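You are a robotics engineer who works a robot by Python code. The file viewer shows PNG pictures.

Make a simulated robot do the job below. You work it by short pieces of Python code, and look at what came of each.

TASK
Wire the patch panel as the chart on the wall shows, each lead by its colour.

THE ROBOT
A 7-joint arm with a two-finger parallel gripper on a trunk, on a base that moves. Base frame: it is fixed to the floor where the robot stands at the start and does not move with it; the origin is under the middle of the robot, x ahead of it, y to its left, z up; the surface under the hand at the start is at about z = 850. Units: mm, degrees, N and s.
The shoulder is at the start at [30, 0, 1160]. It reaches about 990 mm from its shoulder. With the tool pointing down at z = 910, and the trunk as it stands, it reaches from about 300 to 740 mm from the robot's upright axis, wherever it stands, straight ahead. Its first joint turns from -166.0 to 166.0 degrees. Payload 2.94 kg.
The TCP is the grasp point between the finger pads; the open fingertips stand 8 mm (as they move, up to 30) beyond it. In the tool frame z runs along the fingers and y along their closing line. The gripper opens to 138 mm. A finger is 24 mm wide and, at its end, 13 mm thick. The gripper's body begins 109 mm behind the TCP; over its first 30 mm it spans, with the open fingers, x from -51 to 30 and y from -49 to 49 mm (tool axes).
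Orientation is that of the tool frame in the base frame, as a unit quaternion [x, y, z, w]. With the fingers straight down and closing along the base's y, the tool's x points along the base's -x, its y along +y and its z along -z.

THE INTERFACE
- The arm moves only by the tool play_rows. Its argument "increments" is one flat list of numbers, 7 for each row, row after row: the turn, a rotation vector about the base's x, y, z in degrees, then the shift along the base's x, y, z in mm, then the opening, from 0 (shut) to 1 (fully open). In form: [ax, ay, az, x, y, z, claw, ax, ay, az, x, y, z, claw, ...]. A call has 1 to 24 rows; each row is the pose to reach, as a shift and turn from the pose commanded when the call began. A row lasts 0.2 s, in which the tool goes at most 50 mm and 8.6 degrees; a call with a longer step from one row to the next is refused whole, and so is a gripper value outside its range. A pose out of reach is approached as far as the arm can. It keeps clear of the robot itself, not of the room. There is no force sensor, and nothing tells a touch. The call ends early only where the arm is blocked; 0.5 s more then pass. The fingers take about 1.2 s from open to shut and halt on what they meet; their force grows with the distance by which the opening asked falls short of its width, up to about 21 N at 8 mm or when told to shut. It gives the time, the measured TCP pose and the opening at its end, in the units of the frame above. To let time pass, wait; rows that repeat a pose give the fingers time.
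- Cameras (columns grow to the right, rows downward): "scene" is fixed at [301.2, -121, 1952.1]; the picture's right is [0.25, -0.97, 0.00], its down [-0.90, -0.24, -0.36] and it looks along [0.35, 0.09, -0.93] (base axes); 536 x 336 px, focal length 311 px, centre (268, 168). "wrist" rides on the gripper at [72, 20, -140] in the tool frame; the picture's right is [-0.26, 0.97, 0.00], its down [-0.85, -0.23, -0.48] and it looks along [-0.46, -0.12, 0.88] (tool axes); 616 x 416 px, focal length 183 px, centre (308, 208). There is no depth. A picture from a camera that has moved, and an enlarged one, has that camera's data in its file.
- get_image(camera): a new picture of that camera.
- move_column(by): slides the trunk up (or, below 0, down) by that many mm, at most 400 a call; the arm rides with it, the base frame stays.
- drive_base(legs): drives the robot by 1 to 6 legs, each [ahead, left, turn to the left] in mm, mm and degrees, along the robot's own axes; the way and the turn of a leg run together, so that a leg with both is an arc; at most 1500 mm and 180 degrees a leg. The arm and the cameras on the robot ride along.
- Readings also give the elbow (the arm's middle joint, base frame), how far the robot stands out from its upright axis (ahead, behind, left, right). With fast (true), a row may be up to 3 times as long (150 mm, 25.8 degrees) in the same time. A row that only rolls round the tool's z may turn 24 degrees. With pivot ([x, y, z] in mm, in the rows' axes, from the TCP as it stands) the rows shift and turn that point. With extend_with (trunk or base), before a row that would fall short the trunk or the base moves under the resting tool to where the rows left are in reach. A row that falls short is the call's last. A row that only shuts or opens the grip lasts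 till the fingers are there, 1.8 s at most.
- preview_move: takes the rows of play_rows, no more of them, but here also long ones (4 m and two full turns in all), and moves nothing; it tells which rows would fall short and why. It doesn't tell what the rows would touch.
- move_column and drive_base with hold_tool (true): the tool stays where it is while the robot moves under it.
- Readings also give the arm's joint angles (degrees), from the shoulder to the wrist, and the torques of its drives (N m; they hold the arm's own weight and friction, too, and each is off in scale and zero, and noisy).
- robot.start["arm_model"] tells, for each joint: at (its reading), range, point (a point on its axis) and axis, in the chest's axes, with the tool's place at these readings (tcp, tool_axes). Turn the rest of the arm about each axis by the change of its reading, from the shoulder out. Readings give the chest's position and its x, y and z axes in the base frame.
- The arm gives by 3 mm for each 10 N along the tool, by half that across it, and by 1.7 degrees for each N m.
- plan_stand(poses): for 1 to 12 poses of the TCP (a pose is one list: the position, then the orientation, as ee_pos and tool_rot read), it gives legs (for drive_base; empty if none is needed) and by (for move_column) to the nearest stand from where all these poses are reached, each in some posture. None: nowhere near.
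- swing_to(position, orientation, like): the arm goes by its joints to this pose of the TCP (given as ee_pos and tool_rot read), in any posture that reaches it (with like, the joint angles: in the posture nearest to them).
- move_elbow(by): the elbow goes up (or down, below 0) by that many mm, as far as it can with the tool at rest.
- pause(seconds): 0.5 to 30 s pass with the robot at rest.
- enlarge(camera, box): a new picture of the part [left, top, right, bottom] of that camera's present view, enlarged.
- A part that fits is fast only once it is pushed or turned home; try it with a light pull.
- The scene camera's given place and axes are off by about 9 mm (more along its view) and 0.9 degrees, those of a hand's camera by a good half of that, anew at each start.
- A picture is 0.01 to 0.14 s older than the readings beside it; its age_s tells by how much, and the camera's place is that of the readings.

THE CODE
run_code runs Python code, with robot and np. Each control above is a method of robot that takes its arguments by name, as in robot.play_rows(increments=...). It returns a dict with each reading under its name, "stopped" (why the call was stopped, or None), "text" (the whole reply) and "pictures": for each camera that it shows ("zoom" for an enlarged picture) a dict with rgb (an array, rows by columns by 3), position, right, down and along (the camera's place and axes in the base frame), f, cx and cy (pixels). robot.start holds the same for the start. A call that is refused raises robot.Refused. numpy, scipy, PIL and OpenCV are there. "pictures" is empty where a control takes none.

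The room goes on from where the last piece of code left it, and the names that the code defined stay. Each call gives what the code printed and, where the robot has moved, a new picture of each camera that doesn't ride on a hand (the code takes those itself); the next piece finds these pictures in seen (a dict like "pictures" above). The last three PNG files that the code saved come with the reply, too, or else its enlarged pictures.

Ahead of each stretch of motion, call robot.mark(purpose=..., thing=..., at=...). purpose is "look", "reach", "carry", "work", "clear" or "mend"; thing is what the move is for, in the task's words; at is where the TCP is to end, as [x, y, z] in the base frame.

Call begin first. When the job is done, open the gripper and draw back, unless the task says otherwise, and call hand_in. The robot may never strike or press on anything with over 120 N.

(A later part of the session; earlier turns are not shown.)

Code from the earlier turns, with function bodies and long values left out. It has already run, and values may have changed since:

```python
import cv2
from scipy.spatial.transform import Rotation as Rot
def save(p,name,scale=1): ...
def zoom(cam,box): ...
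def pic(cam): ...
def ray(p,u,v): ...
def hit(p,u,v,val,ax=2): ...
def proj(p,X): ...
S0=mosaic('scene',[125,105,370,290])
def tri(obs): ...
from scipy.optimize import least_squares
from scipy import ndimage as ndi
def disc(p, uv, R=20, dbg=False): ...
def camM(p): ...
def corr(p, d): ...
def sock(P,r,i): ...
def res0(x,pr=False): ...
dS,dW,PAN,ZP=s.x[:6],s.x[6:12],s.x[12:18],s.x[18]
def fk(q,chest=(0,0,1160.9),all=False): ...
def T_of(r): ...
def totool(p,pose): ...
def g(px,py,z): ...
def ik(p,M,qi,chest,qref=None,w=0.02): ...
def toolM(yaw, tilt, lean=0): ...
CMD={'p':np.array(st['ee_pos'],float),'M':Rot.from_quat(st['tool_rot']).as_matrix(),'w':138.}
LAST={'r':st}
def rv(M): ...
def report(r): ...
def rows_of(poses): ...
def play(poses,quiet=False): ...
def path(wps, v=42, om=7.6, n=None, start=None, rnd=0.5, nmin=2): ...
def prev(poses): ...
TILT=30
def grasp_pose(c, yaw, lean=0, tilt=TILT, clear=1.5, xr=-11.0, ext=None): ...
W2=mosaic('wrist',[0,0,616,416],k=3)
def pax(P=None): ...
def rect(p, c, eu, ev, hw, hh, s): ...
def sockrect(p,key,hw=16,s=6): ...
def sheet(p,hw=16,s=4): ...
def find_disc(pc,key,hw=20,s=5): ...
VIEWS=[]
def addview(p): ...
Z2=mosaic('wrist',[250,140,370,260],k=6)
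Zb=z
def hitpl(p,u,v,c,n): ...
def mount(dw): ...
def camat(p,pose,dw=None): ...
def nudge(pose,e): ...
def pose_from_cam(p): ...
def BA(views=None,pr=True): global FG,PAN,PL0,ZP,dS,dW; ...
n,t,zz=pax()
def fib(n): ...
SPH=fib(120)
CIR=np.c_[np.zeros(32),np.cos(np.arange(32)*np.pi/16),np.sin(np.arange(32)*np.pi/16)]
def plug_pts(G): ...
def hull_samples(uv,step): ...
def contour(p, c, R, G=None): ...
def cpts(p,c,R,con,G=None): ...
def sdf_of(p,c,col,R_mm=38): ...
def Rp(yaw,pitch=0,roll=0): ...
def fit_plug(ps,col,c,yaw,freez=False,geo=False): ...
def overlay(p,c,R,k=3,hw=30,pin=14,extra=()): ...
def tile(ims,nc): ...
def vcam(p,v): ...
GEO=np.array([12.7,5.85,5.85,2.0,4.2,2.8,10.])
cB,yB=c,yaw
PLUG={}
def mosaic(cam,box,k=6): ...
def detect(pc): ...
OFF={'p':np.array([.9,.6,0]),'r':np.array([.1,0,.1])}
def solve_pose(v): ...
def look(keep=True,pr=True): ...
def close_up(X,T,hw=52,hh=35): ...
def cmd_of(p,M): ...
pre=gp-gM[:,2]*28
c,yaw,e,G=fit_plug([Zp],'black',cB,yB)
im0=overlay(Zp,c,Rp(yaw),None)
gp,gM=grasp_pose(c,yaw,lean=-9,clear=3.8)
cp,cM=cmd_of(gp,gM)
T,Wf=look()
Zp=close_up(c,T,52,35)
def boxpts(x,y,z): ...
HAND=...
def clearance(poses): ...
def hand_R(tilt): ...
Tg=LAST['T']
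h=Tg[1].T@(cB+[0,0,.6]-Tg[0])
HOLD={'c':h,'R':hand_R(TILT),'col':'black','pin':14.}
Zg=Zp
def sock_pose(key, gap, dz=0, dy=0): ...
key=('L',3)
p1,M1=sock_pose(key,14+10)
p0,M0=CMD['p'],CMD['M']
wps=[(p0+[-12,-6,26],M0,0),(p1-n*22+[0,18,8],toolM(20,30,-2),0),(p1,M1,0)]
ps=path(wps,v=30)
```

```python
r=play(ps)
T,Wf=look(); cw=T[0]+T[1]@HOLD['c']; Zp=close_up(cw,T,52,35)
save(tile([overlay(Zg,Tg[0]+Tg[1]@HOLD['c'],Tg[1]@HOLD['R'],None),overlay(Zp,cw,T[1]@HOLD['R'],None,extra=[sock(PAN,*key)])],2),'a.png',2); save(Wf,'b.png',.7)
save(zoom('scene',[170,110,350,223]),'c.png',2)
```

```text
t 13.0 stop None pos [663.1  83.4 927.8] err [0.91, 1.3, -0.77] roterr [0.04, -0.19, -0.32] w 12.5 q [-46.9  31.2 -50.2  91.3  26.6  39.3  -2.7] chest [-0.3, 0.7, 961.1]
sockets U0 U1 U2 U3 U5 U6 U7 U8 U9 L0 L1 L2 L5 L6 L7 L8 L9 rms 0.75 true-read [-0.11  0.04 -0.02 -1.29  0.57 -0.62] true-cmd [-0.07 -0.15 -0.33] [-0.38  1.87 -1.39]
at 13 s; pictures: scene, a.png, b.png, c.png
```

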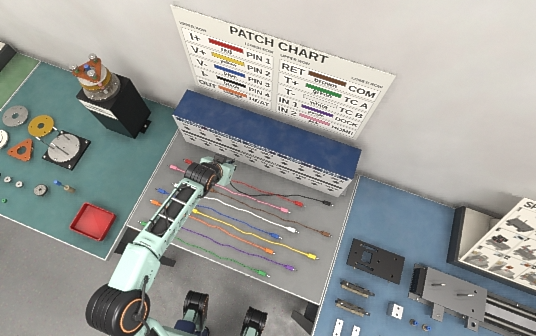

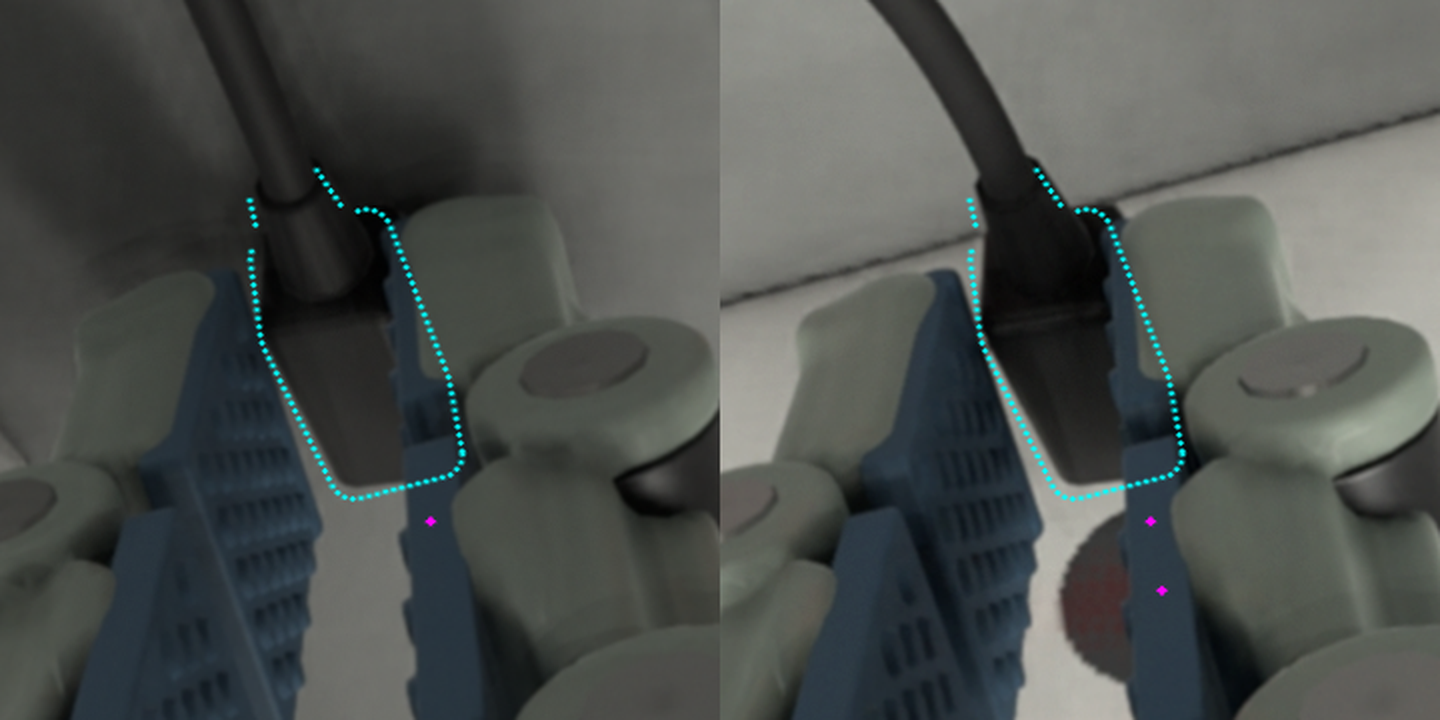

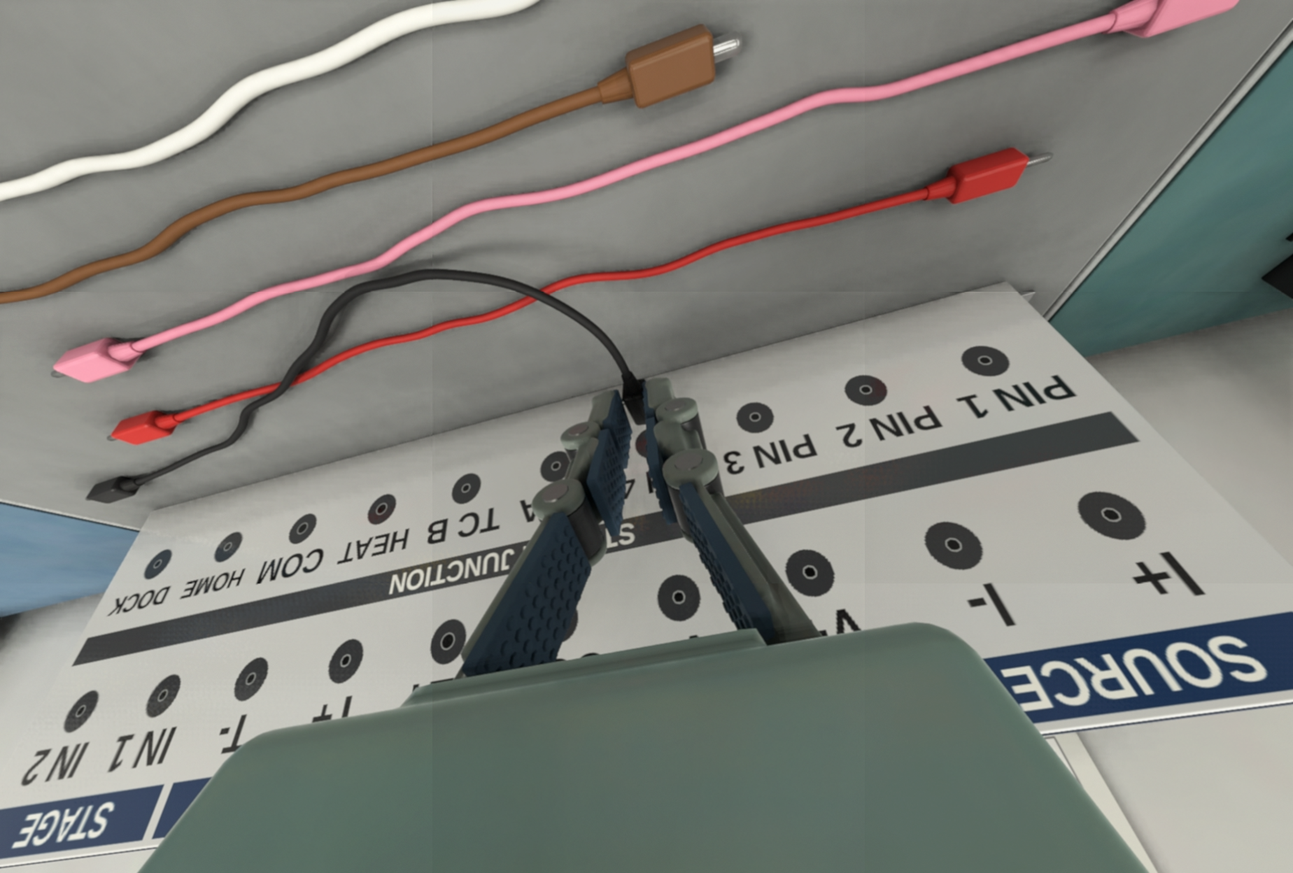

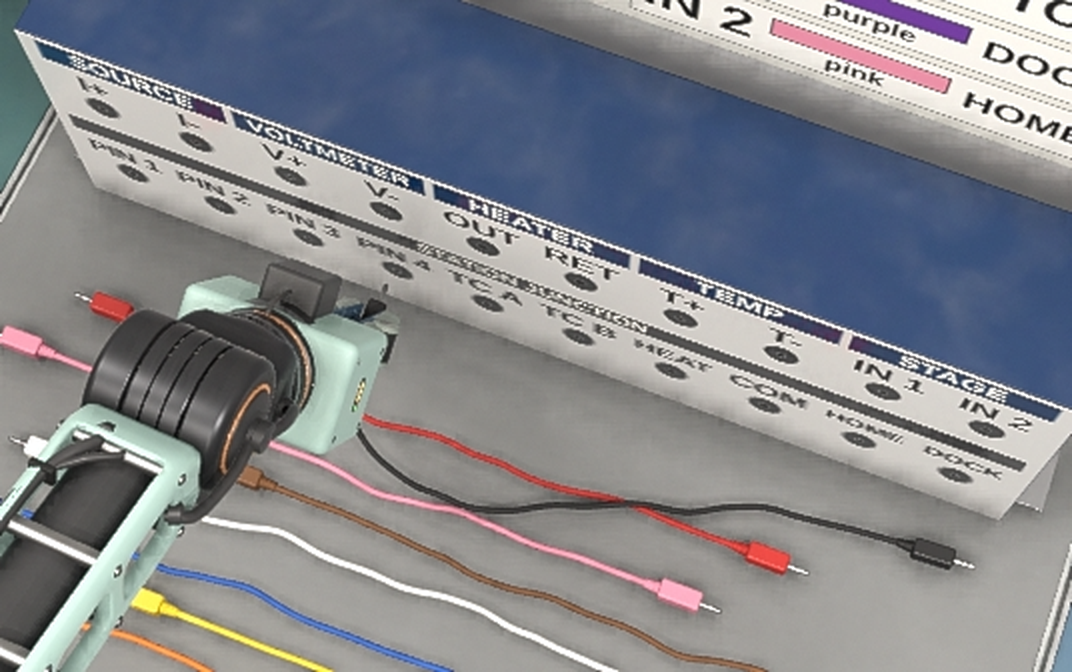

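```python
s=BA()
T=nudge(VIEWS[-1]['pose'],VIEWS[-1]['e']); Tg=nudge(VIEWS[-2]['pose'],VIEWS[-2]['e']); Tp=nudge(VIEWS[-3]['pose'],VIEWS[-3]['e'])
Zp=camat(Zp,T); Zg=camat(Zg,Tg)
def scene_up(X,hw=45,hh=28):
    u=proj(corr(pic('scene'),dS),X); l=int(u[0]-hw);t_=int(u[1]-hh)
    return corr(mosaic('scene',[l,t_,l+2*hw-1,t_+2*hh],6),dS)
Ss=scene_up(cw)
Sc=corr(S0,dS)
c,yaw,e,G=fit_plug([vcam(Z2,VIEWS[2]),Sc],'black',cB,yB); print(c,yaw)
h=Tg[1].T@(c-Tg[0]); Rh=Tg[1].T@Rp(yaw); print(h)
def bright(p,g=0.6):
    q=dict(p); q['rgb']=(255*(p['rgb']/255.)**g).astype(np.uint8); return q
h[1]=0
cw=T[0]+T[1]@h; Rw=T[1]@Rh
save(tile([overlay(bright(Zp),cw,Rw,None,hw=25,extra=[sock(PAN,*key)]),overlay(Ss,cw,Rw,None,hw=40,extra=[sock(PAN,*key)])],2),'a.png',2)
save(bright(Zp),'b.png',2)
print(Rot.from_matrix(Rw).as_euler('ZYX',degrees=True))
```

```text
rms 0.6004900920856444 max 2.2076125604521337
dS [ 0.01  0.82 -0.76 14.26  2.62  1.49] 
dW [-0.32  0.13  0.4   1.32  4.12 -1.04] [0.04 0.05 0.05 0.19 0.2  0.5 ] 
PAN [708.74 -13.45  -6.05 898.62 983.68  60.06] [0.38 0.35 0.06 0.54 0.51 0.05] ZP 855.9850580989806 0.6325354213075366 FG [11.97  7.77 28.31 34.07 11.63  1.61]
 true-read [-0.   -0.1   0.08 -0.5  -0.1  -0.11] true-cam [-0.04 -0.03  0.08] [0.84 1.02 0.22] true-cmd 
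 true-read [-0.   -0.02  0.   -0.28  0.15 -0.45] true-cam [-0.05 -0.01 -0.05] [ 1.78 -0.75 -0.34] true-cmd 
 true-read [-0.05  0.05 -0.12  0.27  0.12  0.16] true-cam [ 0.    0.09 -0.02] [1.53 0.32 0.77] true-cmd (array([0.16, 0.03, 0.15]), array([1.46, 0.57, 0.19]))
 true-read [ 0.03  0.08  0.02 -0.02 -0.64  0.18] true-cam [ 0.03  0.   -0.02] [1.42 0.45 2.2 ] true-cmd (array([ 0.13, -0.07,  0.2 ]), array([ 0.5 ,  0.07, -0.26]))
 true-read [ 0.03  0.01 -0.01 -1.2  -0.77 -0.41] true-cam [-0.05 -0.   -0.04] [ 1.23 -0.45  0.2 ] true-cmd (array([ 0.15, -0.19,  0.16]), array([ 0.22, -0.97,  0.93]))
 true-read [-0.06  0.01  0.08 -0.84  0.43 -0.43] true-cam [-0.01  0.04  0.01] [0.1  2.21 0.53] true-cmd (array([-0.02, -0.18, -0.24]), array([ 0.07,  1.73, -1.2 ]))
[690.03 162.43 854.8 ] 84.18312946406198
[-1.47 -0.32 37.17]
[-5.23 -0.3   9.07]
at 13 s; pictures: a.png, b.png
```

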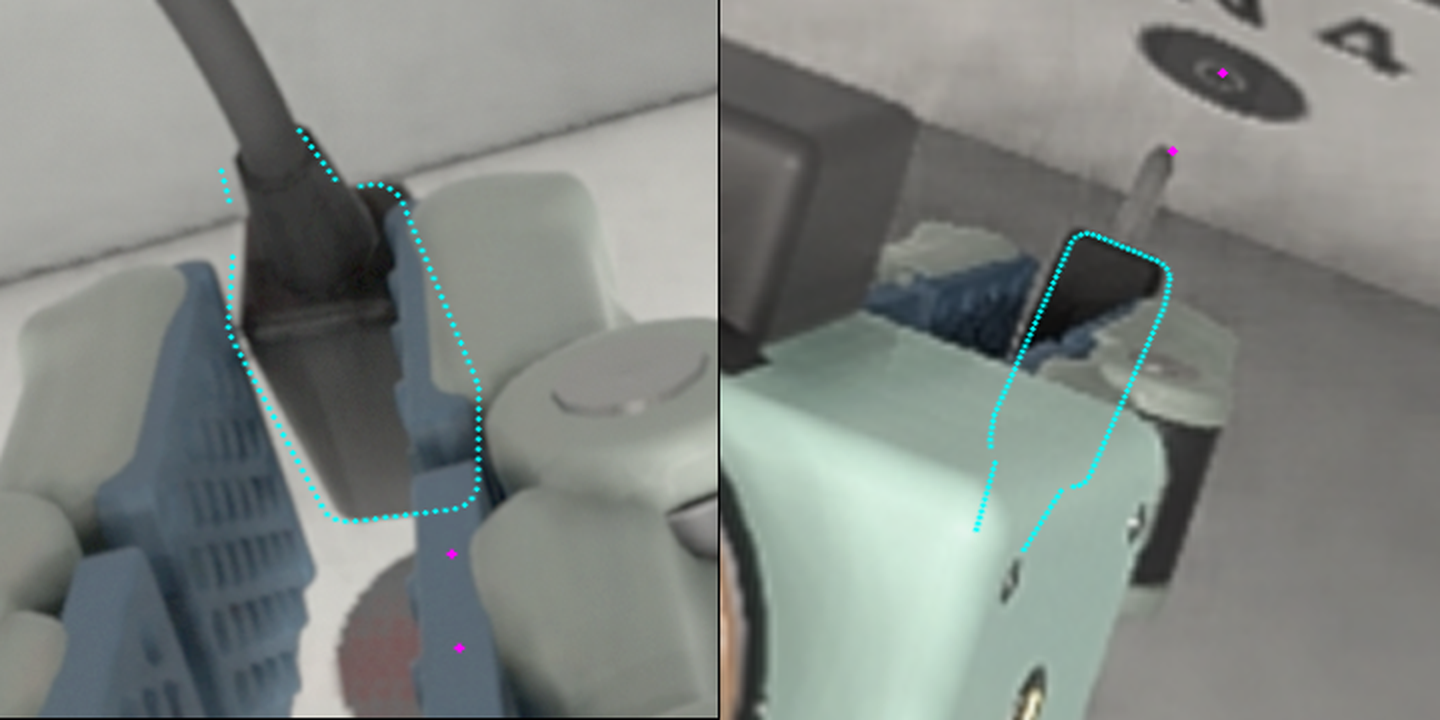

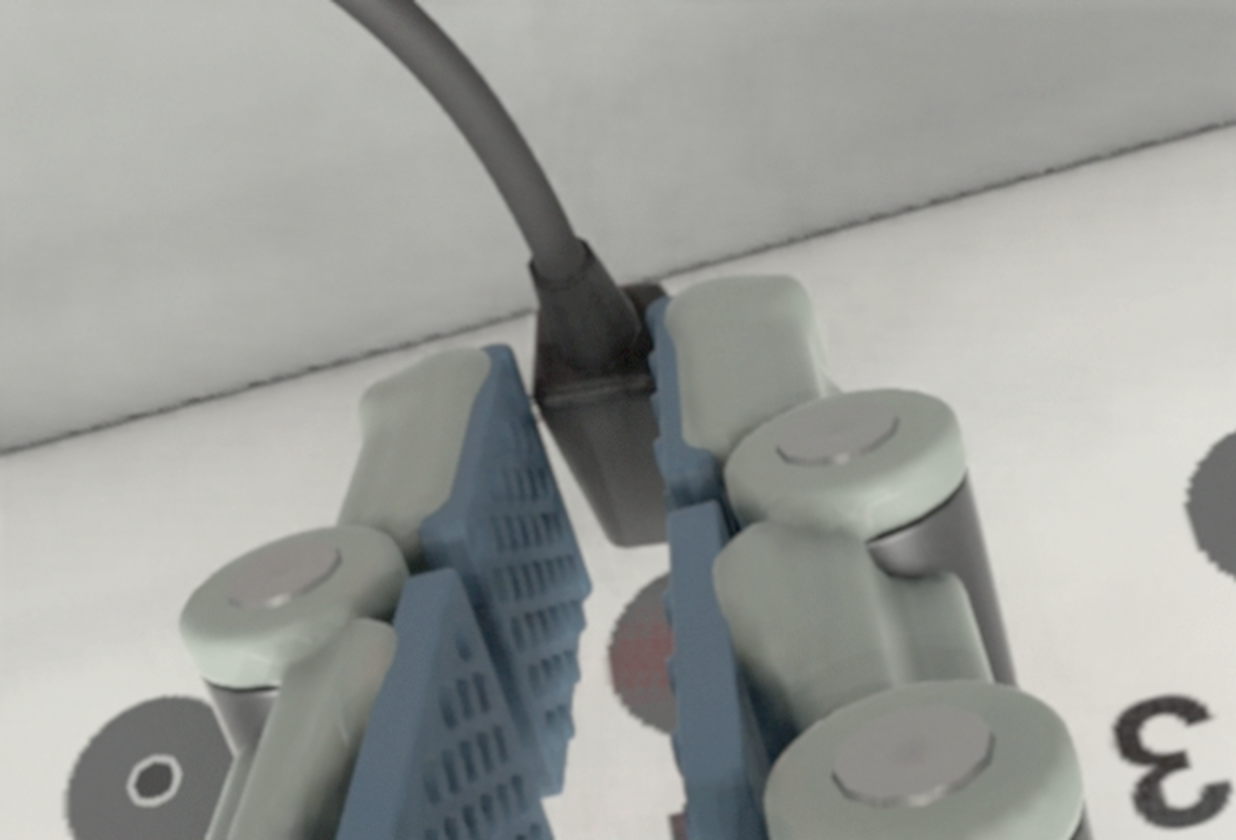

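```python
def parts(col):
    box,cone=plug_pts(GEO); L,r=(9.,2.9) if col in('orange','brown') else (14.,1.75)
    pin=np.vstack([CIR*r+[GEO[0],0,0],SPH*r+[GEO[0]+L-r,0,0]])
    cab=np.vstack([CIR*2.4+[-GEO[0]-GEO[6]+.5,0,0],CIR*2.9+[-GEO[0]-GEO[6]-8,0,0]])
    return [box,cone,pin,cab]
def outline(p,c,R,col,usepin=True):
    PS=parts(col); sc=p['f']/((c-p['position'])@p['along']); U=[proj(p,c+P@R.T) for P in PS]
    HS=[hull_samples(u,max(.6*sc,1)) for u in U]; X=[];N=[];K=[]
    for k in range(3 if usepin else 2):
        a,b,f,H=HS[k]; q=U[k][a]*(1-f[:,None])+U[k][b]*f[:,None]; keep=np.ones(len(q),bool)
        for j in range(4):
            if j!=k and not(k==0 and j==2): keep&=np.array([cv2.pointPolygonTest(HS[j][3],(float(x),float(y)),True)<-.5*sc for x,y in q])
        d=U[k][b]-U[k][a]; nn=np.c_[d[:,1],-d[:,0]]/np.linalg.norm(d,axis=1)[:,None]; nn*=np.sign(((q-U[k].mean(0))*nn).sum(1))[:,None]
        X.append((PS[k][a]*(1-f[:,None])+PS[k][b]*f[:,None])[keep]);N.append(nn[keep]);K.append(np.full(keep.sum(),k))
    return np.vstack(X),np.vstack(N),np.concatenate(K)
def occluded(p,Xw,T,w):
    # is the sight line to these points cut by the hand (pose T, opening w)?
    o=T[1].T@(p['position']-T[0]); X=(Xw-T[0])@T[1]; d=o-X; d/=np.linalg.norm(d,axis=1)[:,None]
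    L=np.linalg.norm(o-X,axis=1); s=np.r_[np.arange(0,60,.7),np.arange(60,330,4)]
    P=X[:,None]+s[None,:,None]*d[:,None]; ok=s[None]<L[:,None]-30
    ay=np.abs(P[...,1]); x=P[...,0]; z=P[...,2]
    fing=(np.abs(x)<13)&(ay>w/2-.9)&(ay<w/2+21)&(z<30)&(z>-50)
    body=(z<-50)&(z>-320)&(x>-54)&(x<32)&(ay<52)&((z<-105)|((np.abs(x)<14)&(ay>w/2)))
    return ((fing|body)&ok).any(1)
def edges(p,c,R,col,rng,T=None,w=12,usepin=True):
    X,N,K=outline(p,c,R,col,usepin); Xw=c+X@R.T
    if T is not None: k=~occluded(p,Xw,T,w); X,N,K,Xw=X[k],N[k],K[k],Xw[k]
    if len(X)==0: return X,N,np.zeros((0,2)),np.zeros(0),1
    sc=p['f']/((c-p['position'])@p['along']); q=proj(p,Xw); st_=.4
    R_=max(rng*sc,1.6); ss=np.arange(-R_-2,R_+2.01,st_); Tn=np.c_[-N[:,1],N[:,0]]; prof=0
    for tt in (-1,0,1):
        P=(q+tt*Tn*max(.25*sc,.7))[:,None]+ss[None,:,None]*N[:,None]-.5
        prof=prof+cv2.remap(p['rgb'],P[...,0].astype(np.float32),P[...,1].astype(np.float32),cv2.INTER_LINEAR).astype(float)/3
    g=np.linalg.norm(ndi.gaussian_filter1d(prof,.8/st_,axis=1,order=1),axis=2)/st_
    gw=g*np.exp(-.5*(ss/(R_*.9))**2)*(np.abs(ss)<=R_); i=np.clip(gw.argmax(1),2,len(ss)-3); ar=np.arange(len(i))
    for _ in range(2): i=np.clip(i+np.stack([g[ar,i-1],g[ar,i],g[ar,i+1]],1).argmax(1)-1,2,len(ss)-3)
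    a,b,c_=g[ar,i-1],g[ar,i],g[ar,i+1]; off=np.clip(.5*(a-c_)/(a-2*b+c_-1e-9),-1,1)
    wt=np.clip(b/10,0,1)*(b>2.5)
    return X,N,q+N*(ss[i]+off*st_)[:,None],wt,sc
def efit(obs,col,c,R,sig,rngs=(1.5,1,.6,.4),frame=None,pr=False):
    # obs: (picture, hand pose or None, opening, use pin); sig: prior sd of rot(3) and shift(3) in 'frame' axes
    F=R if frame is None else frame; x=np.zeros(7); sig=np.r_[sig,0.12]
    def pose(x): return c+F@x[3:6],Rot.from_rotvec(F@np.radians(x[:3])).as_matrix()@R
    for rng in rngs:
        E=[edges(p,*pose(x),col,rng,T,w,up) for p,T,w,up in obs]
        def f(y):
            cc,RR=pose(y); r=[]
            for (p,*_),(X,N,q,wt,sc) in zip(obs,E):
                if len(X): d=(((proj(p,cc+X@RR.T)-q)*N).sum(1)/sc+y[6])/np.hypot(.12,.35/sc); r.append(wt*np.sign(d)*np.sqrt(2*np.log1p(d*d/2*(.4/rng)))/2.5)
            return np.concatenate(r+[y/sig])
        s=least_squares(f,x); x=s.x
    sd=np.sqrt(np.diag(np.linalg.inv(s.jac.T@s.jac)))
    if pr: print(' fit',x,'sd',sd[:6],'n',[int(e[3].sum()) for e in E],'rms %.2f'%(2.5*np.sqrt((s.fun**2).mean())))
    return pose(x)
def ov(p,c,R,col,T=None,w=12,hw=26,extra=(),N=440,g=0.75):
    u=proj(p,c); sc=p['f']/((c-p['position'])@p['along']); h=hw*sc; k=N/(2*h)
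    A=np.array([[k,0,-(u[0]-h)*k+.5*k-.5],[0,k,-(u[1]-h)*k+.5*k-.5]])
    im=(255*(cv2.warpAffine(p['rgb'],A,(N,N),flags=cv2.INTER_CUBIC)/255.)**g).astype(np.uint8)
    X=outline(p,c,R,col)[0]; Xw=c+X@R.T; oc=occluded(p,Xw,T,w) if T is not None else np.zeros(len(X),bool)
    for q,o in zip(proj(p,Xw),oc): cv2.circle(im,tuple(np.round(((q-u+h)*k-.5)*16).astype(int)),10,(255,255,0) if o else (0,255,255),-1,cv2.LINE_AA,4)
    for Xe in extra: cv2.circle(im,tuple(np.round(((proj(p,Xe)-u+h)*k-.5)*16).astype(int)),30,(255,0,255),-1,cv2.LINE_AA,4)
    return im
# plug axis height again, with the new calibration
for col,pp in (('yellow',Zb),('purple',W2),('brown',Zb),('white',W2)):
    ob=[(vcam(pp,VIEWS[2]),None,0,False),(Sc,None,0,False),(camat(Wf,T),None,0,False)][:3 if col=='brown' else 2]
    c0,y0=PLUG[(col,0)]; c_,R_=efit(ob,col,c0+[.6,.3,.7],Rp(y0),[.3,.3,3,3,3,3],pr=True); print(col,c_)
c_,R_=efit([(vcam(Z2,VIEWS[2]),None,0,True),(Sc,None,0,False)],'black',c+[0,0,.7],Rp(yaw),[.3,.3,3,3,3,.3],pr=True); print(c_)
h=Tg[1].T@(c_-Tg[0]); Rh=Tg[1].T@R_; print(h)
cw,Rw=efit([(Zp,T,12.5,False),(Ss,T,12.5,True)],'black',T[0]+T[1]@h,T[1]@Rh,[3,1.5,1.5,1,1.5,.5],pr=True)
print(T[1].T@(cw-T[0]),Rot.from_matrix(Rw).as_euler('ZYX',degrees=True))
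save(tile([ov(Zp,cw,Rw,'black',T,12.5),ov(Ss,cw,Rw,'black',T,12.5,hw=40,extra=[sock(PAN,*key)])],2),'a.png',1.6)
```

```text
fit [-0.24 -0.11  0.08 -0.38 -0.29 -0.82  0.14] sd [0.29 0.27 0.26 0.11 0.06 0.11] n [144, 133] rms 1.05
yellow [489.29 168.87 854.68]
 fit [-0.03 -0.12 -0.05 -0.41 -0.05 -0.96  0.06] sd [0.29 0.27 0.35 0.13 0.07 0.1 ] n [137, 135] rms 1.12
purple [424.68 233.53 854.54]
 fit [ 0.17 -0.1   0.51 -0.46 -0.04 -0.88  0.09] sd [0.25 0.27 0.15 0.06 0.03 0.1 ] n [127, 132, 153] rms 0.75
brown [579.42 136.93 854.62]
 fit [-0.04  0.02 -0.11 -0.53  0.   -0.59  0.07] sd [0.29 0.29 0.35 0.16 0.06 0.17] n [104, 131] rms 0.91
white [560.67 256.59 854.91]
 fit [ 0.03  0.05 -0.2  -0.01  0.09 -0.4   0.02] sd [0.29 0.28 0.22 0.18 0.08 0.2 ] n [131, 128] rms 0.53
[689.93 162.43 855.1 ]
[-1.62 -0.27 36.89]
 fit [-0.7   0.    0.37 -0.25  1.05 -0.13 -0.04] sd [2.09 1.08 0.66 0.57 0.22 0.41] n [43, 0] rms 0.66
[-1.4   0.78 36.73] [-5.06 -0.27  8.4 ]
at 13 s; pictures: a.png
```

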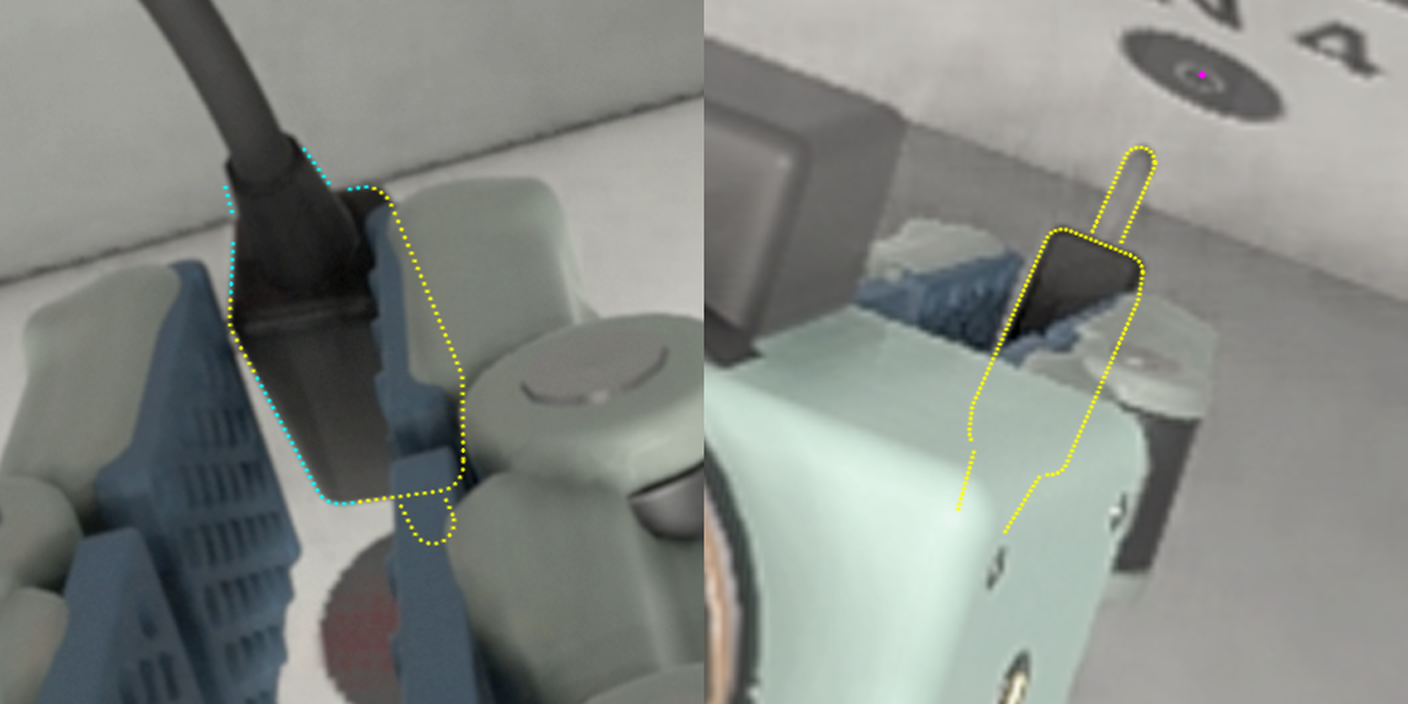

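```python
ZA=854.7; ZT=848.9
def occluded(p,Xw,T,w):
    o=T[1].T@(p['position']-T[0]); X=(Xw-T[0])@T[1]; d=o-X; d/=np.linalg.norm(d,axis=1)[:,None]
    L=np.linalg.norm(o-X,axis=1); s=np.r_[np.arange(0,70,.7),np.arange(70,330,3)]
    P=X[:,None]+s[None,:,None]*d[:,None]; ok=s[None]<L[:,None]-30
    ay=np.abs(P[...,1]); x=P[...,0]; z=P[...,2]
    fing=(np.abs(x)<12.6)&(ay>w/2-.7)&(ay<w/2+21)&(z<29.5)&(z>-50)
    link=(z<-50)&(z>-110)&(np.abs(x)<14)&(ay>w/2)&(ay<45)
    body=(z<-107)&(z>-320)&(((np.abs(x)<31)&(ay<51))|((x>-54)&(x<0)&(ay<23)))
    return ((fing|body|link)&ok).any(1)
def set_hold(T,cw,Rw,col):
    HOLD.update(c=T[1].T@(cw-T[0]),R=T[1].T@Rw,col=col,pin=9. if col in('orange','brown') else 14.,roll=Rot.from_matrix(Rw).as_euler('ZYX',degrees=True)[2])
def sock_pose(key,gap,dz=0,dy=0):
    n,t,z=pax(); M=Rp(PAN[2],0,HOLD.get('roll',0))@HOLD['R'].T
    c=sock(PAN,*key)-n*(gap+GEO[0])+z*dz+t*dy
    return c-M@HOLD['c'],M
def tip_err(T,key,c=None,R=None):
    n,t,z=pax()
    if c is None: c=T[0]+T[1]@HOLD['c']; R=T[1]@HOLD['R']
    d=c+R[:,0]*(GEO[0]+HOLD['pin'])-sock(PAN,*key); e=Rot.from_matrix(R).as_euler('ZYX',degrees=True)
    print('  tip: in %.2f left %.2f up %.2f | face gap %.2f | yaw %.2f pitch(down) %.2f roll %.1f'%(d@n,d@t,d@z,(sock(PAN,*key)-c-R[:,0]*GEO[0])@n,e[0]-PAN[2],e[1],e[2]))
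    return np.array([d@n,d@t,d@z])
set_hold(T,cw,Rw,'black'); OFF['p']=T[0]-CMD['p']; OFF['r']=rv(T[1]@CMD['M'].T); tip_err(T,key)
robot.mark(purpose='work',thing='black lead into PIN 4',at=[float(x) for x in sock_pose(key,0)[0]])
r=play([(*cmd_of(*sock_pose(key,g)),0) for g in (20,16.5)])
def check(key,scene=True,sig=(2,1.5,1,.6,.6,.4),name='a.png',keep=True,w=None):
    T,Wf=look(keep); col=HOLD['col']; c0=T[0]+T[1]@HOLD['c']; R0=T[1]@HOLD['R']; w=w or LAST['r']['width']
    Zp=close_up(c0,T,52,35); ob=[(Zp,T,w,True)]
    if scene: Ss=scene_up(c0); ob.append((Ss,T,w,True))
    c,R=efit(ob[:1],col,c0,R0,sig,pr=True); tip_err(T,key); e=tip_err(T,key,c,R)
    ims=[ov(Zp,c,R,col,T,w,extra=[sock(PAN,*key)])]
    if scene: ims.append(ov(Ss,c,R,col,T,w,hw=40,extra=[sock(PAN,*key)]))
    save(tile(ims,2),name,1.3); LAST.update(Zp=Zp,c=c,R=R,Ss=Ss if scene else None)
    print('  torques',LAST['r']['joint torques'])
    return T,c,R
T,c,R=check(key)
```

```text
tip: in -10.11 left 2.89 up -2.16 | face gap 24.10 | yaw 0.99 pitch(down) -0.27 roll 8.4
t 13.7 stop None pos [670.1  80.7 931.6] err [0.43, 1.49, 0.65] roterr [-0.12, -0.09, -0.08] w 12.5 q [-46.6  33.2 -51.8  88.7  28.5  41.7  -3.1] chest [-0.4, 0.7, 961.3]
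sockets U0 U1 U2 U3 U5 U6 U7 U8 U9 L0 L1 L2 L5 L6 L7 L8 L9 rms 0.53 true-read [ 0.02  0.06  0.03 -0.22  0.34 -0.43] true-cmd [-0.1  -0.04 -0.04] [0.21 1.83 0.22]
 fit [-0.02  0.02  0.12 -0.02  0.03 -0.   -0.02] sd [1.61 1.08 0.58 0.41 0.17 0.31] n [47] rms 0.70
  tip: in -2.45 left 0.22 up 1.31 | face gap 16.45 | yaw 0.20 pitch(down) 0.13 roll 8.3
  tip: in -2.47 left 0.30 up 1.31 | face gap 16.47 | yaw 0.31 pitch(down) 0.14 roll 8.3
  torques [0.02, -16.26, -4.93, -7.51, -0.01, -0.97, 0.0]
at 14 s; pictures: scene, a.png
```

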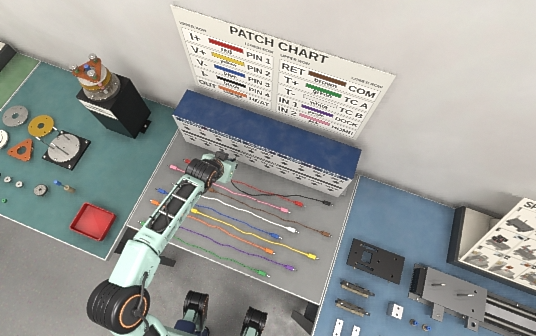

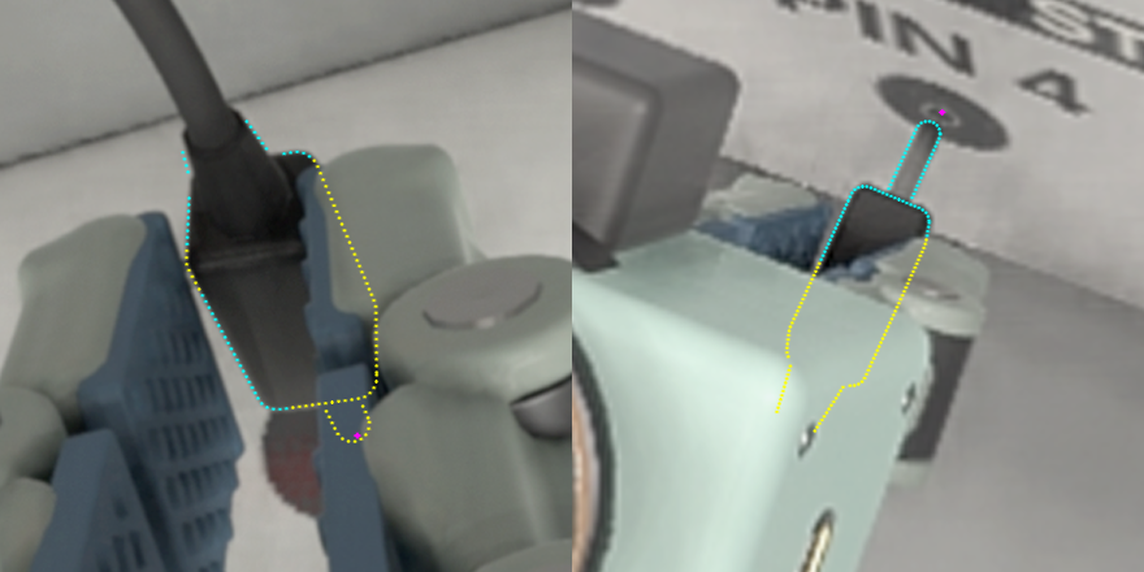

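```python
r=play([(*cmd_of(*sock_pose(key,g)),0) for g in (16,14.5,12.5,10)])
T,c,R=check(key)
```

```text
t 14.9 stop None pos [674.6  79.6 928.9] err [-1.39, 1.18, -0.63] roterr [-0.25, 0.16, 0.34] w 12.5 q [-45.4  33.8 -51.   87.7  29.   41.9  -3.6] chest [-0.6, 0.8, 961.3]
sockets U0 U1 U2 U3 U5 U6 U7 U8 U9 L0 L1 L2 L4 L5 L6 L7 L8 L9 rms 0.58 true-read [ 0.14  0.02 -0.01  0.14  0.32  0.49] true-cmd [-0.11  0.18  0.32] [-1.25  1.5  -0.13]
 fit [-0.2  -0.12  0.24  0.08  0.06  0.06 -0.01] sd [1.59 1.05 0.56 0.41 0.17 0.3 ] n [46] rms 0.62
  tip: in 2.46 left -0.21 up -0.53 | face gap 11.54 | yaw 0.37 pitch(down) 0.22 roll 8.4
  tip: in 2.54 left -0.06 up -0.39 | face gap 11.46 | yaw 0.59 pitch(down) 0.06 roll 8.2
  torques [1.51, -15.9, -5.17, -7.82, -0.07, -1.37, 0.0]
at 15 s; pictures: scene, a.png
```

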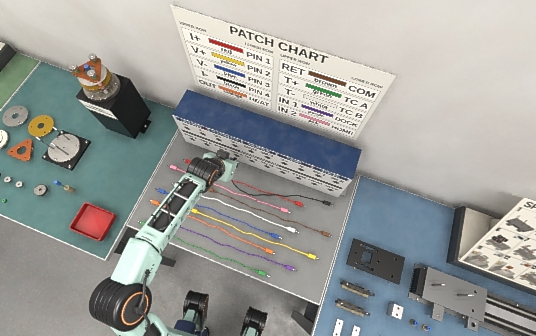

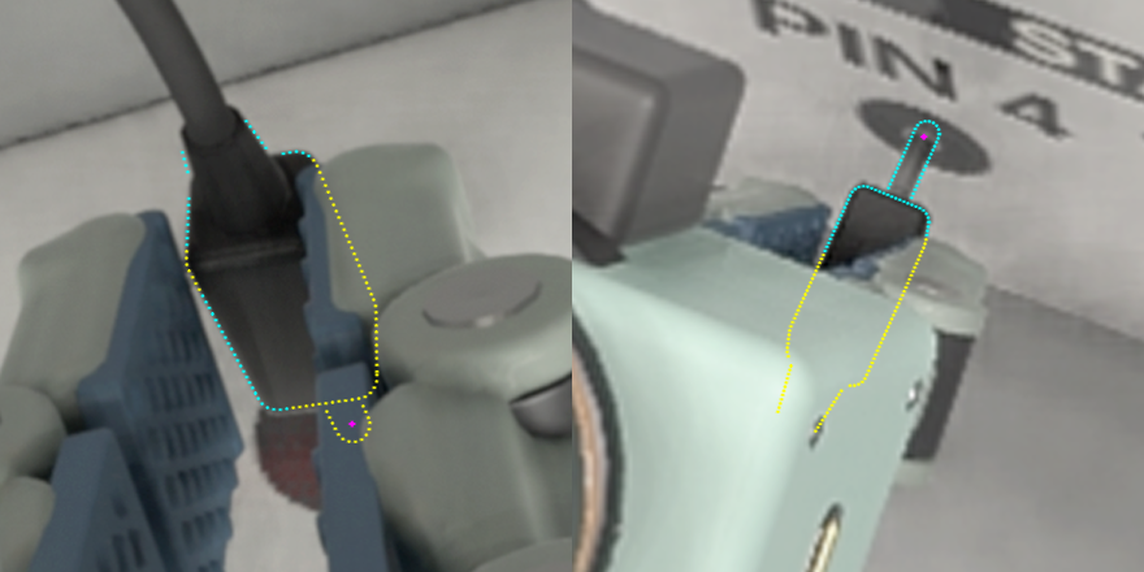

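```python
r=play([(*cmd_of(*sock_pose(key,g)),0) for g in (9.5,7,5)])
T,c,R=check(key,keep=False)
```

```text
t 15.6 stop None pos [679.7  78.9 930.6] err [-2.73, 0.67, 0.72] roterr [0.11, 0.47, 0.21] w 12.5 q [-44.7  34.5 -50.7  86.6  29.3  42.4  -3.3] chest [-0.7, 0.8, 961.3]
sockets U0 U1 U2 U3 U5 U6 U7 U8 U9 L0 L1 L2 L4 L5 L6 L7 L8 L9 rms 0.67 true-read [-0.01 -0.12  0.05 -0.54  0.75 -0.9 ] true-cmd [0.11 0.35 0.26] [-3.27  1.43 -0.18]
 fit [-0.51 -0.44  0.26  0.07  0.03  0.07 -0.03] sd [1.69 1.2  0.63 0.42 0.19 0.31] n [47] rms 0.94
  tip: in 6.90 left -0.23 up -0.20 | face gap 7.10 | yaw -0.06 pitch(down) 0.19 roll 8.6
  tip: in 6.98 left -0.11 up 0.09 | face gap 7.02 | yaw 0.13 pitch(down) -0.28 roll 8.1
  torques [1.72, -16.76, -6.2, -10.03, 0.0, -2.25, -0.01]
at 16 s; pictures: scene, a.png
```

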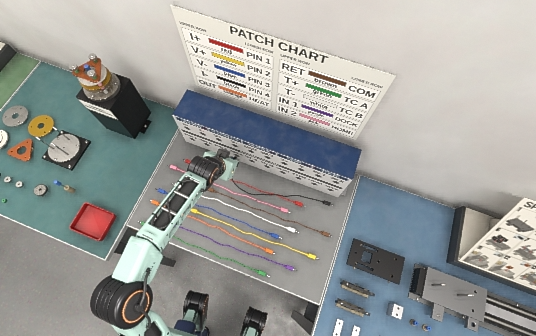

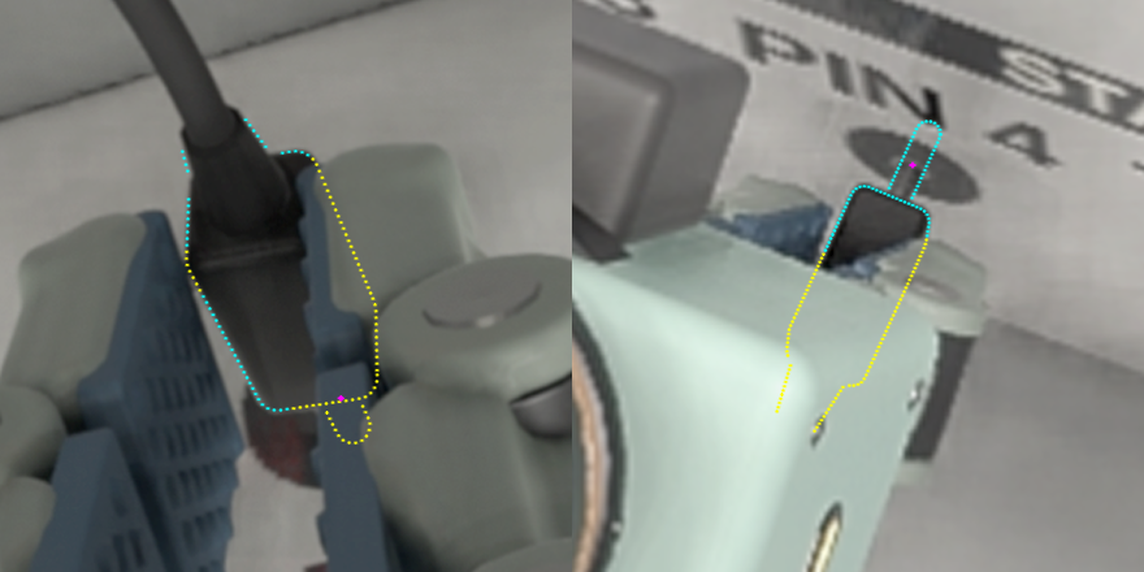

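```python
r=play([(*cmd_of(*sock_pose(key,g)),0) for g in (4.5,2,0,-1.5)])
T,c,R=check(key,keep=False)
```

```text
t 16.6 stop None pos [686.5  77.8 930.4] err [-4.41, 0.19, 0.47] roterr [0.34, 0.74, 0.14] w 12.5 q [-43.4  35.6 -50.2  84.6  29.7  43.5  -3.1] chest [-1.4, -0.5, 961.3]
sockets U0 U1 U2 U3 U5 U6 U7 U8 U9 L0 L1 L2 L4 L5 L6 L7 L8 L9 rms 0.73 true-read [-0.01 -0.04 -0.05 -0.85  1.18 -0.39] true-cmd [0.33 0.7  0.09] [-5.25  1.37  0.08]
 fit [-0.45 -0.73 -0.27  0.   -0.07  0.03 -0.03] sd [1.69 1.14 0.55 0.42 0.18 0.31] n [46] rms 0.89
  tip: in 13.33 left -0.30 up -0.04 | face gap 0.67 | yaw -0.17 pitch(down) 0.37 roll 8.6
  tip: in 13.33 left -0.54 up 0.30 | face gap 0.67 | yaw -0.54 pitch(down) -0.31 roll 8.1
  torques [2.76, -15.87, -5.45, -10.88, 0.21, -3.58, 0.02]
at 17 s; pictures: scene, a.png
```

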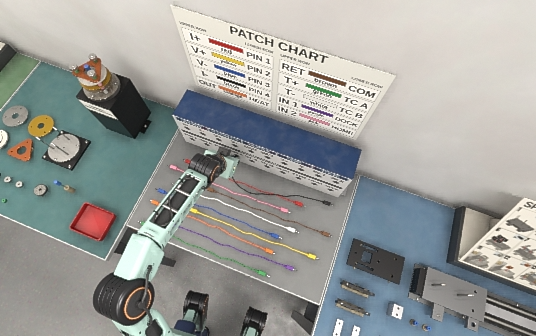

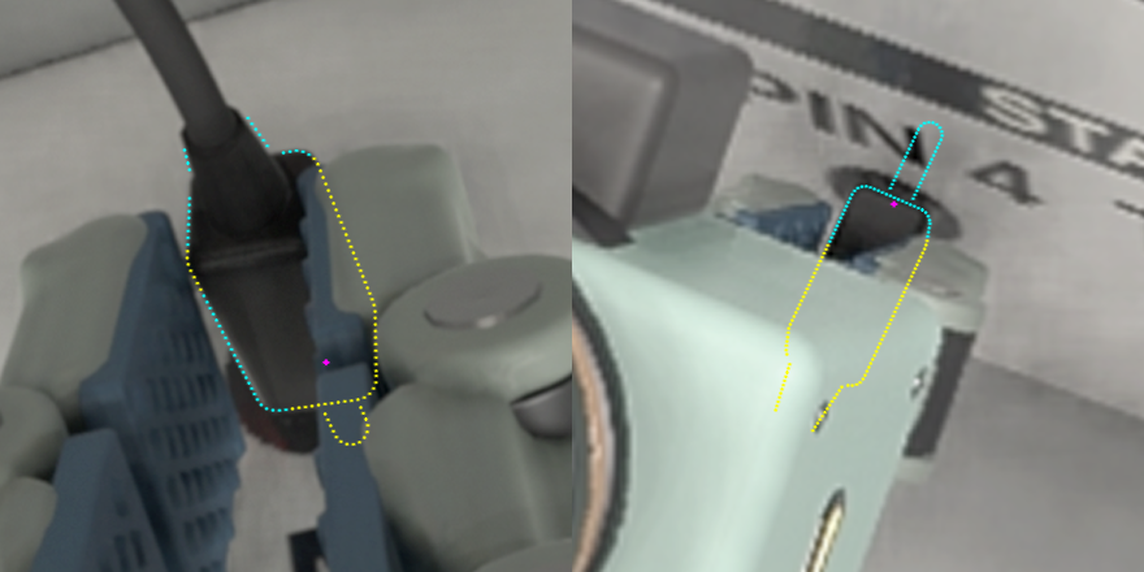

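```python
r=play([(*cmd_of(*sock_pose(key,g)),0) for g in (-1,-2)])
T,c,R=check(key,keep=False)
```

```text
t 17.2 stop None pos [686.6  78.1 930.3] err [-6.79, 0.48, 0.62] roterr [0.59, 0.98, -0.13] w 12.5 q [-43.5  35.8 -50.2  84.5  29.6  43.4  -3. ] chest [-1.9, -0.5, 961.3]
sockets U0 U1 U2 U3 U5 U6 U7 U8 U9 L0 L1 L2 L4 L5 L6 L7 L8 L9 rms 0.75 true-read [-0.16  0.   -0.   -0.87  1.22 -0.38] true-cmd [ 0.43  0.98 -0.14] [-7.67  1.7   0.24]
 fit [-0.5  -0.93 -0.49  0.   -0.15  0.05 -0.03] sd [1.69 1.15 0.56 0.42 0.18 0.31] n [46] rms 0.93
  tip: in 13.41 left -0.07 up -0.07 | face gap 0.59 | yaw -0.23 pitch(down) 0.29 roll 8.5
  tip: in 13.41 left -0.52 up 0.35 | face gap 0.59 | yaw -0.85 pitch(down) -0.55 roll 8.0
  torques [2.3, -15.98, -5.83, -12.07, 0.46, -4.74, 0.05]
at 17 s; pictures: scene, a.png
```

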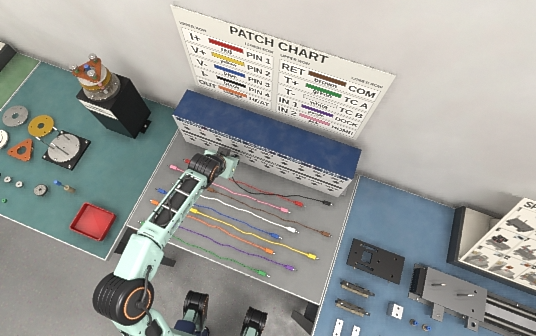

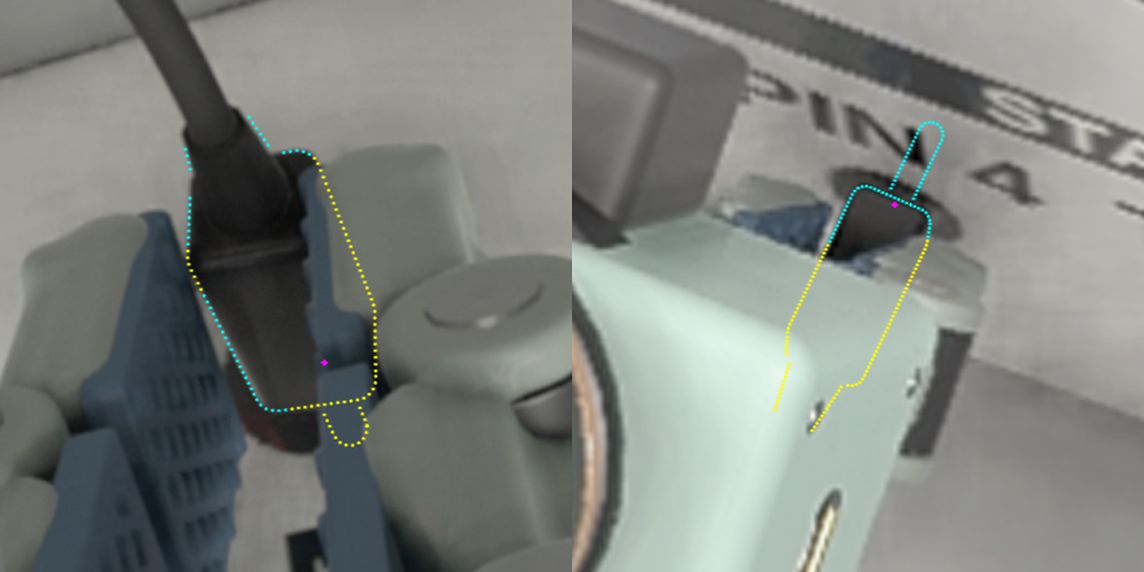

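```python
OFF['p']=np.array([0,1.6,0.]); OFF['r']=np.array([-.1,0,0.])
r=play([(*cmd_of(*sock_pose(key,g)),0) for g in (-2,1,2.8)])
T,c,R=check(key,keep=False)
```

```text
t 17.9 stop None pos [686.2  78.1 930. ] err [2.84, 0.21, 0.25] roterr [0.11, -0.33, -0.23] w 12.5 q [-44.1  34.9 -50.3  85.9  29.4  42.   -3. ] chest [0.1, -0.8, 959.7]
sockets U0 U1 U2 U3 U5 U6 U7 U8 U9 L0 L1 L2 L4 L5 L6 L7 L8 L9 rms 0.70 true-read [ 0.06 -0.    0.   -0.81  1.17 -0.39] true-cmd [ 0.18 -0.33 -0.23] [ 2.03  1.38 -0.14]
 fit [-0.55 -0.98 -0.5  -0.02 -0.16  0.04 -0.02] sd [1.69 1.15 0.55 0.42 0.18 0.31] n [45] rms 0.94
  tip: in 13.40 left -0.02 up 0.10 | face gap 0.60 | yaw -0.23 pitch(down) -0.30 roll 8.7
  tip: in 13.38 left -0.48 up 0.53 | face gap 0.62 | yaw -0.87 pitch(down) -1.19 roll 8.2
  torques [-0.27, -17.48, -4.48, -6.62, -0.21, 0.12, 0.03]
at 18 s; pictures: scene, a.png
```

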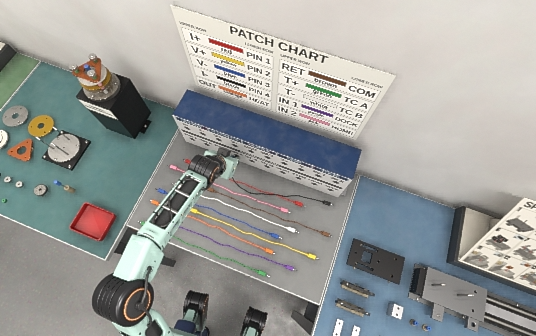

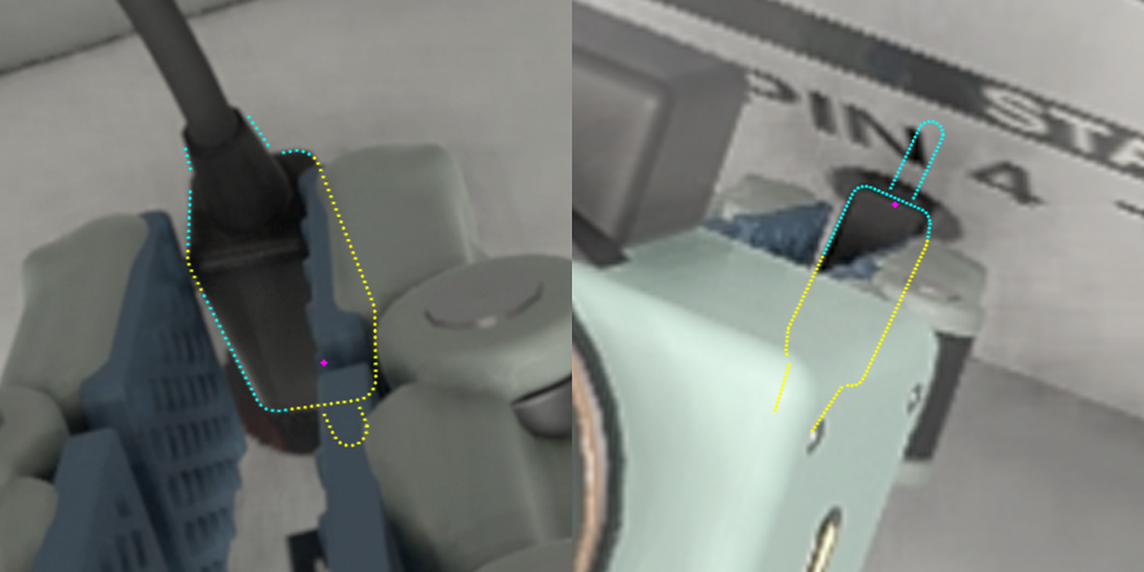

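```python
DONE=[('black',('L',3))]
n,t,zz=pax(); O=np.r_[PAN[:2],ZT]
def sd(X): X=np.array(X,float); return np.array([(X-O)@t,-(X-O)@n,X[2]-ZT])
def P3(s,d,h): return O+t*s-n*d+zz*h
def fl(x): return [float(round(v,1)) for v in x]
def yaw_of(R): return Rot.from_matrix(R).as_euler('ZYX',degrees=True)[0]
def scene_full():
    global Sf
    Sf=corr(mosaic('scene',[125,105,370,290]),dS); return Sf
def scene_plug(col,c,yaw,S=None):
    S=S or scene_up(c); c=np.r_[c[:2],ZA]
    if col not in('black','white'): c,yaw,e,G=fit_plug([S],col,c,yaw)
    c,R=efit([(S,None,0,False)],col,c,Rp(yaw),[.05,.05,6,3,3,.05],rngs=(2,1.5,1,.6),pr=True)
    print(' plug',col,c,'yaw %.1f'%yaw_of(R),'sd',sd(c)); return c,yaw_of(R),S
OFF0=np.array([.4,.6,0])
TG={}
def plan_grasp(col,c,yaw,lean=0,tilt=30,clear=0.7,xr=-10.5,w=22,back=26):
    gp,gM=grasp_pose(c,yaw,lean=lean,tilt=tilt,clear=clear,xr=xr)
    TG.update(col=col,c=np.array(c),yaw=yaw,lean=lean,tilt=tilt,clear=clear,xr=xr,w=w,gp=gp,gM=gM,pre=gp-gM[:,2]*back-OFF0); return gp,gM
def release(w=22,back=38):
    # open in place, then draw back along the fingers
    T=LAST['T']; p=CMD['p']+n*2.0; M=CMD['M']
    return [(p,M,w)],(p-M[:,2]*back,M,w)
def at_pregrasp(name='a.png'):
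    T,Wf=look(); Zp=close_up(TG['c'],T,52,35); w=LAST['r']['width']
    c,R=efit([(Zp,T,w,False)],TG['col'],TG['c'],Rp(TG['yaw']),[.05,.05,4,2,2,.05],rngs=(2,1.5,1,.6,.4),pr=True)
    print(' plug',c,'yaw %.1f'%yaw_of(R),'moved',c-TG['c']); LAST['Zp']=Zp
    plan_grasp(TG['col'],c,yaw_of(R),TG['lean'],TG['tilt'],TG['clear'],TG['xr'],TG['w'])
    tips=[TG['gp']+TG['gM']@np.array([x,y,30]) for x in(-12,12) for y in (-TG['w']/2-13,-TG['w']/2,TG['w']/2,TG['w']/2+13)]
    return ov(Zp,c,R,TG['col'],T,w,hw=34,extra=tips)
c,yaw,S=scene_plug('red',*PLUG[('red',0)])
gp,gM=plan_grasp('red',c,yaw)
robot.mark(purpose='clear',thing='black lead in PIN 4',at=fl(CMD['p']-CMD['M'][:,2]*38))
op,bk=release()
ps=path([bk,((bk[0]+TG['pre'])/2+[-15,0,12],toolM(40,30),22),(TG['pre']-gM[:,2]*18,toolM(yaw-6,30),22),(TG['pre'],gM,22)],start=op[0],v=36)
print(len(ps),clearance(ps))
r=play(op,quiet=True)
robot.mark(purpose='reach',thing='red lead, left plug',at=fl(gp))
r=play(ps)
im=at_pregrasp(); save(im,'a.png',1.6); save(LAST['W'],'b.png',.7)
```

```text
fit [ 0.   -0.   -3.36 -0.63  0.46 -0.   -0.01] sd [0.05 0.05 0.72 0.22 0.11 0.05] n [107] rms 0.69
 plug red [661.71 251.92 854.7 ] yaw 81.8 sd [258.93  74.76   5.8 ]
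14 [16. 26. 29. 31. 34. 37. 41. 43. 44. 38. 34. 31. 28. 28.]
t 22.1 stop None pos [657.3 222.2 905.1] err [0.02, -1.3, 1.0] roterr [-0.03, -0.12, 0.24] w 22.6 q [-16.   43.2 -14.5  63.2  41.4  71.4 -88.7] chest [-0.4, 1.0, 961.4]
sockets U2 L1 L2 rms 0.49 true-read [ 0.03  0.05 -0.01  0.33  0.27 -0.61] true-cmd [ 0.01 -0.07  0.22] [ 0.35 -1.03  0.4 ]
 fit [ 0.    0.    2.3  -0.07 -0.12  0.    0.06] sd [0.05 0.05 0.3  0.16 0.05 0.05] n [93] rms 0.59
 plug [661.82 251.84 854.7 ] yaw 84.1 moved [ 0.11 -0.08  0.  ]
at 22 s; pictures: scene, a.png, b.png
```

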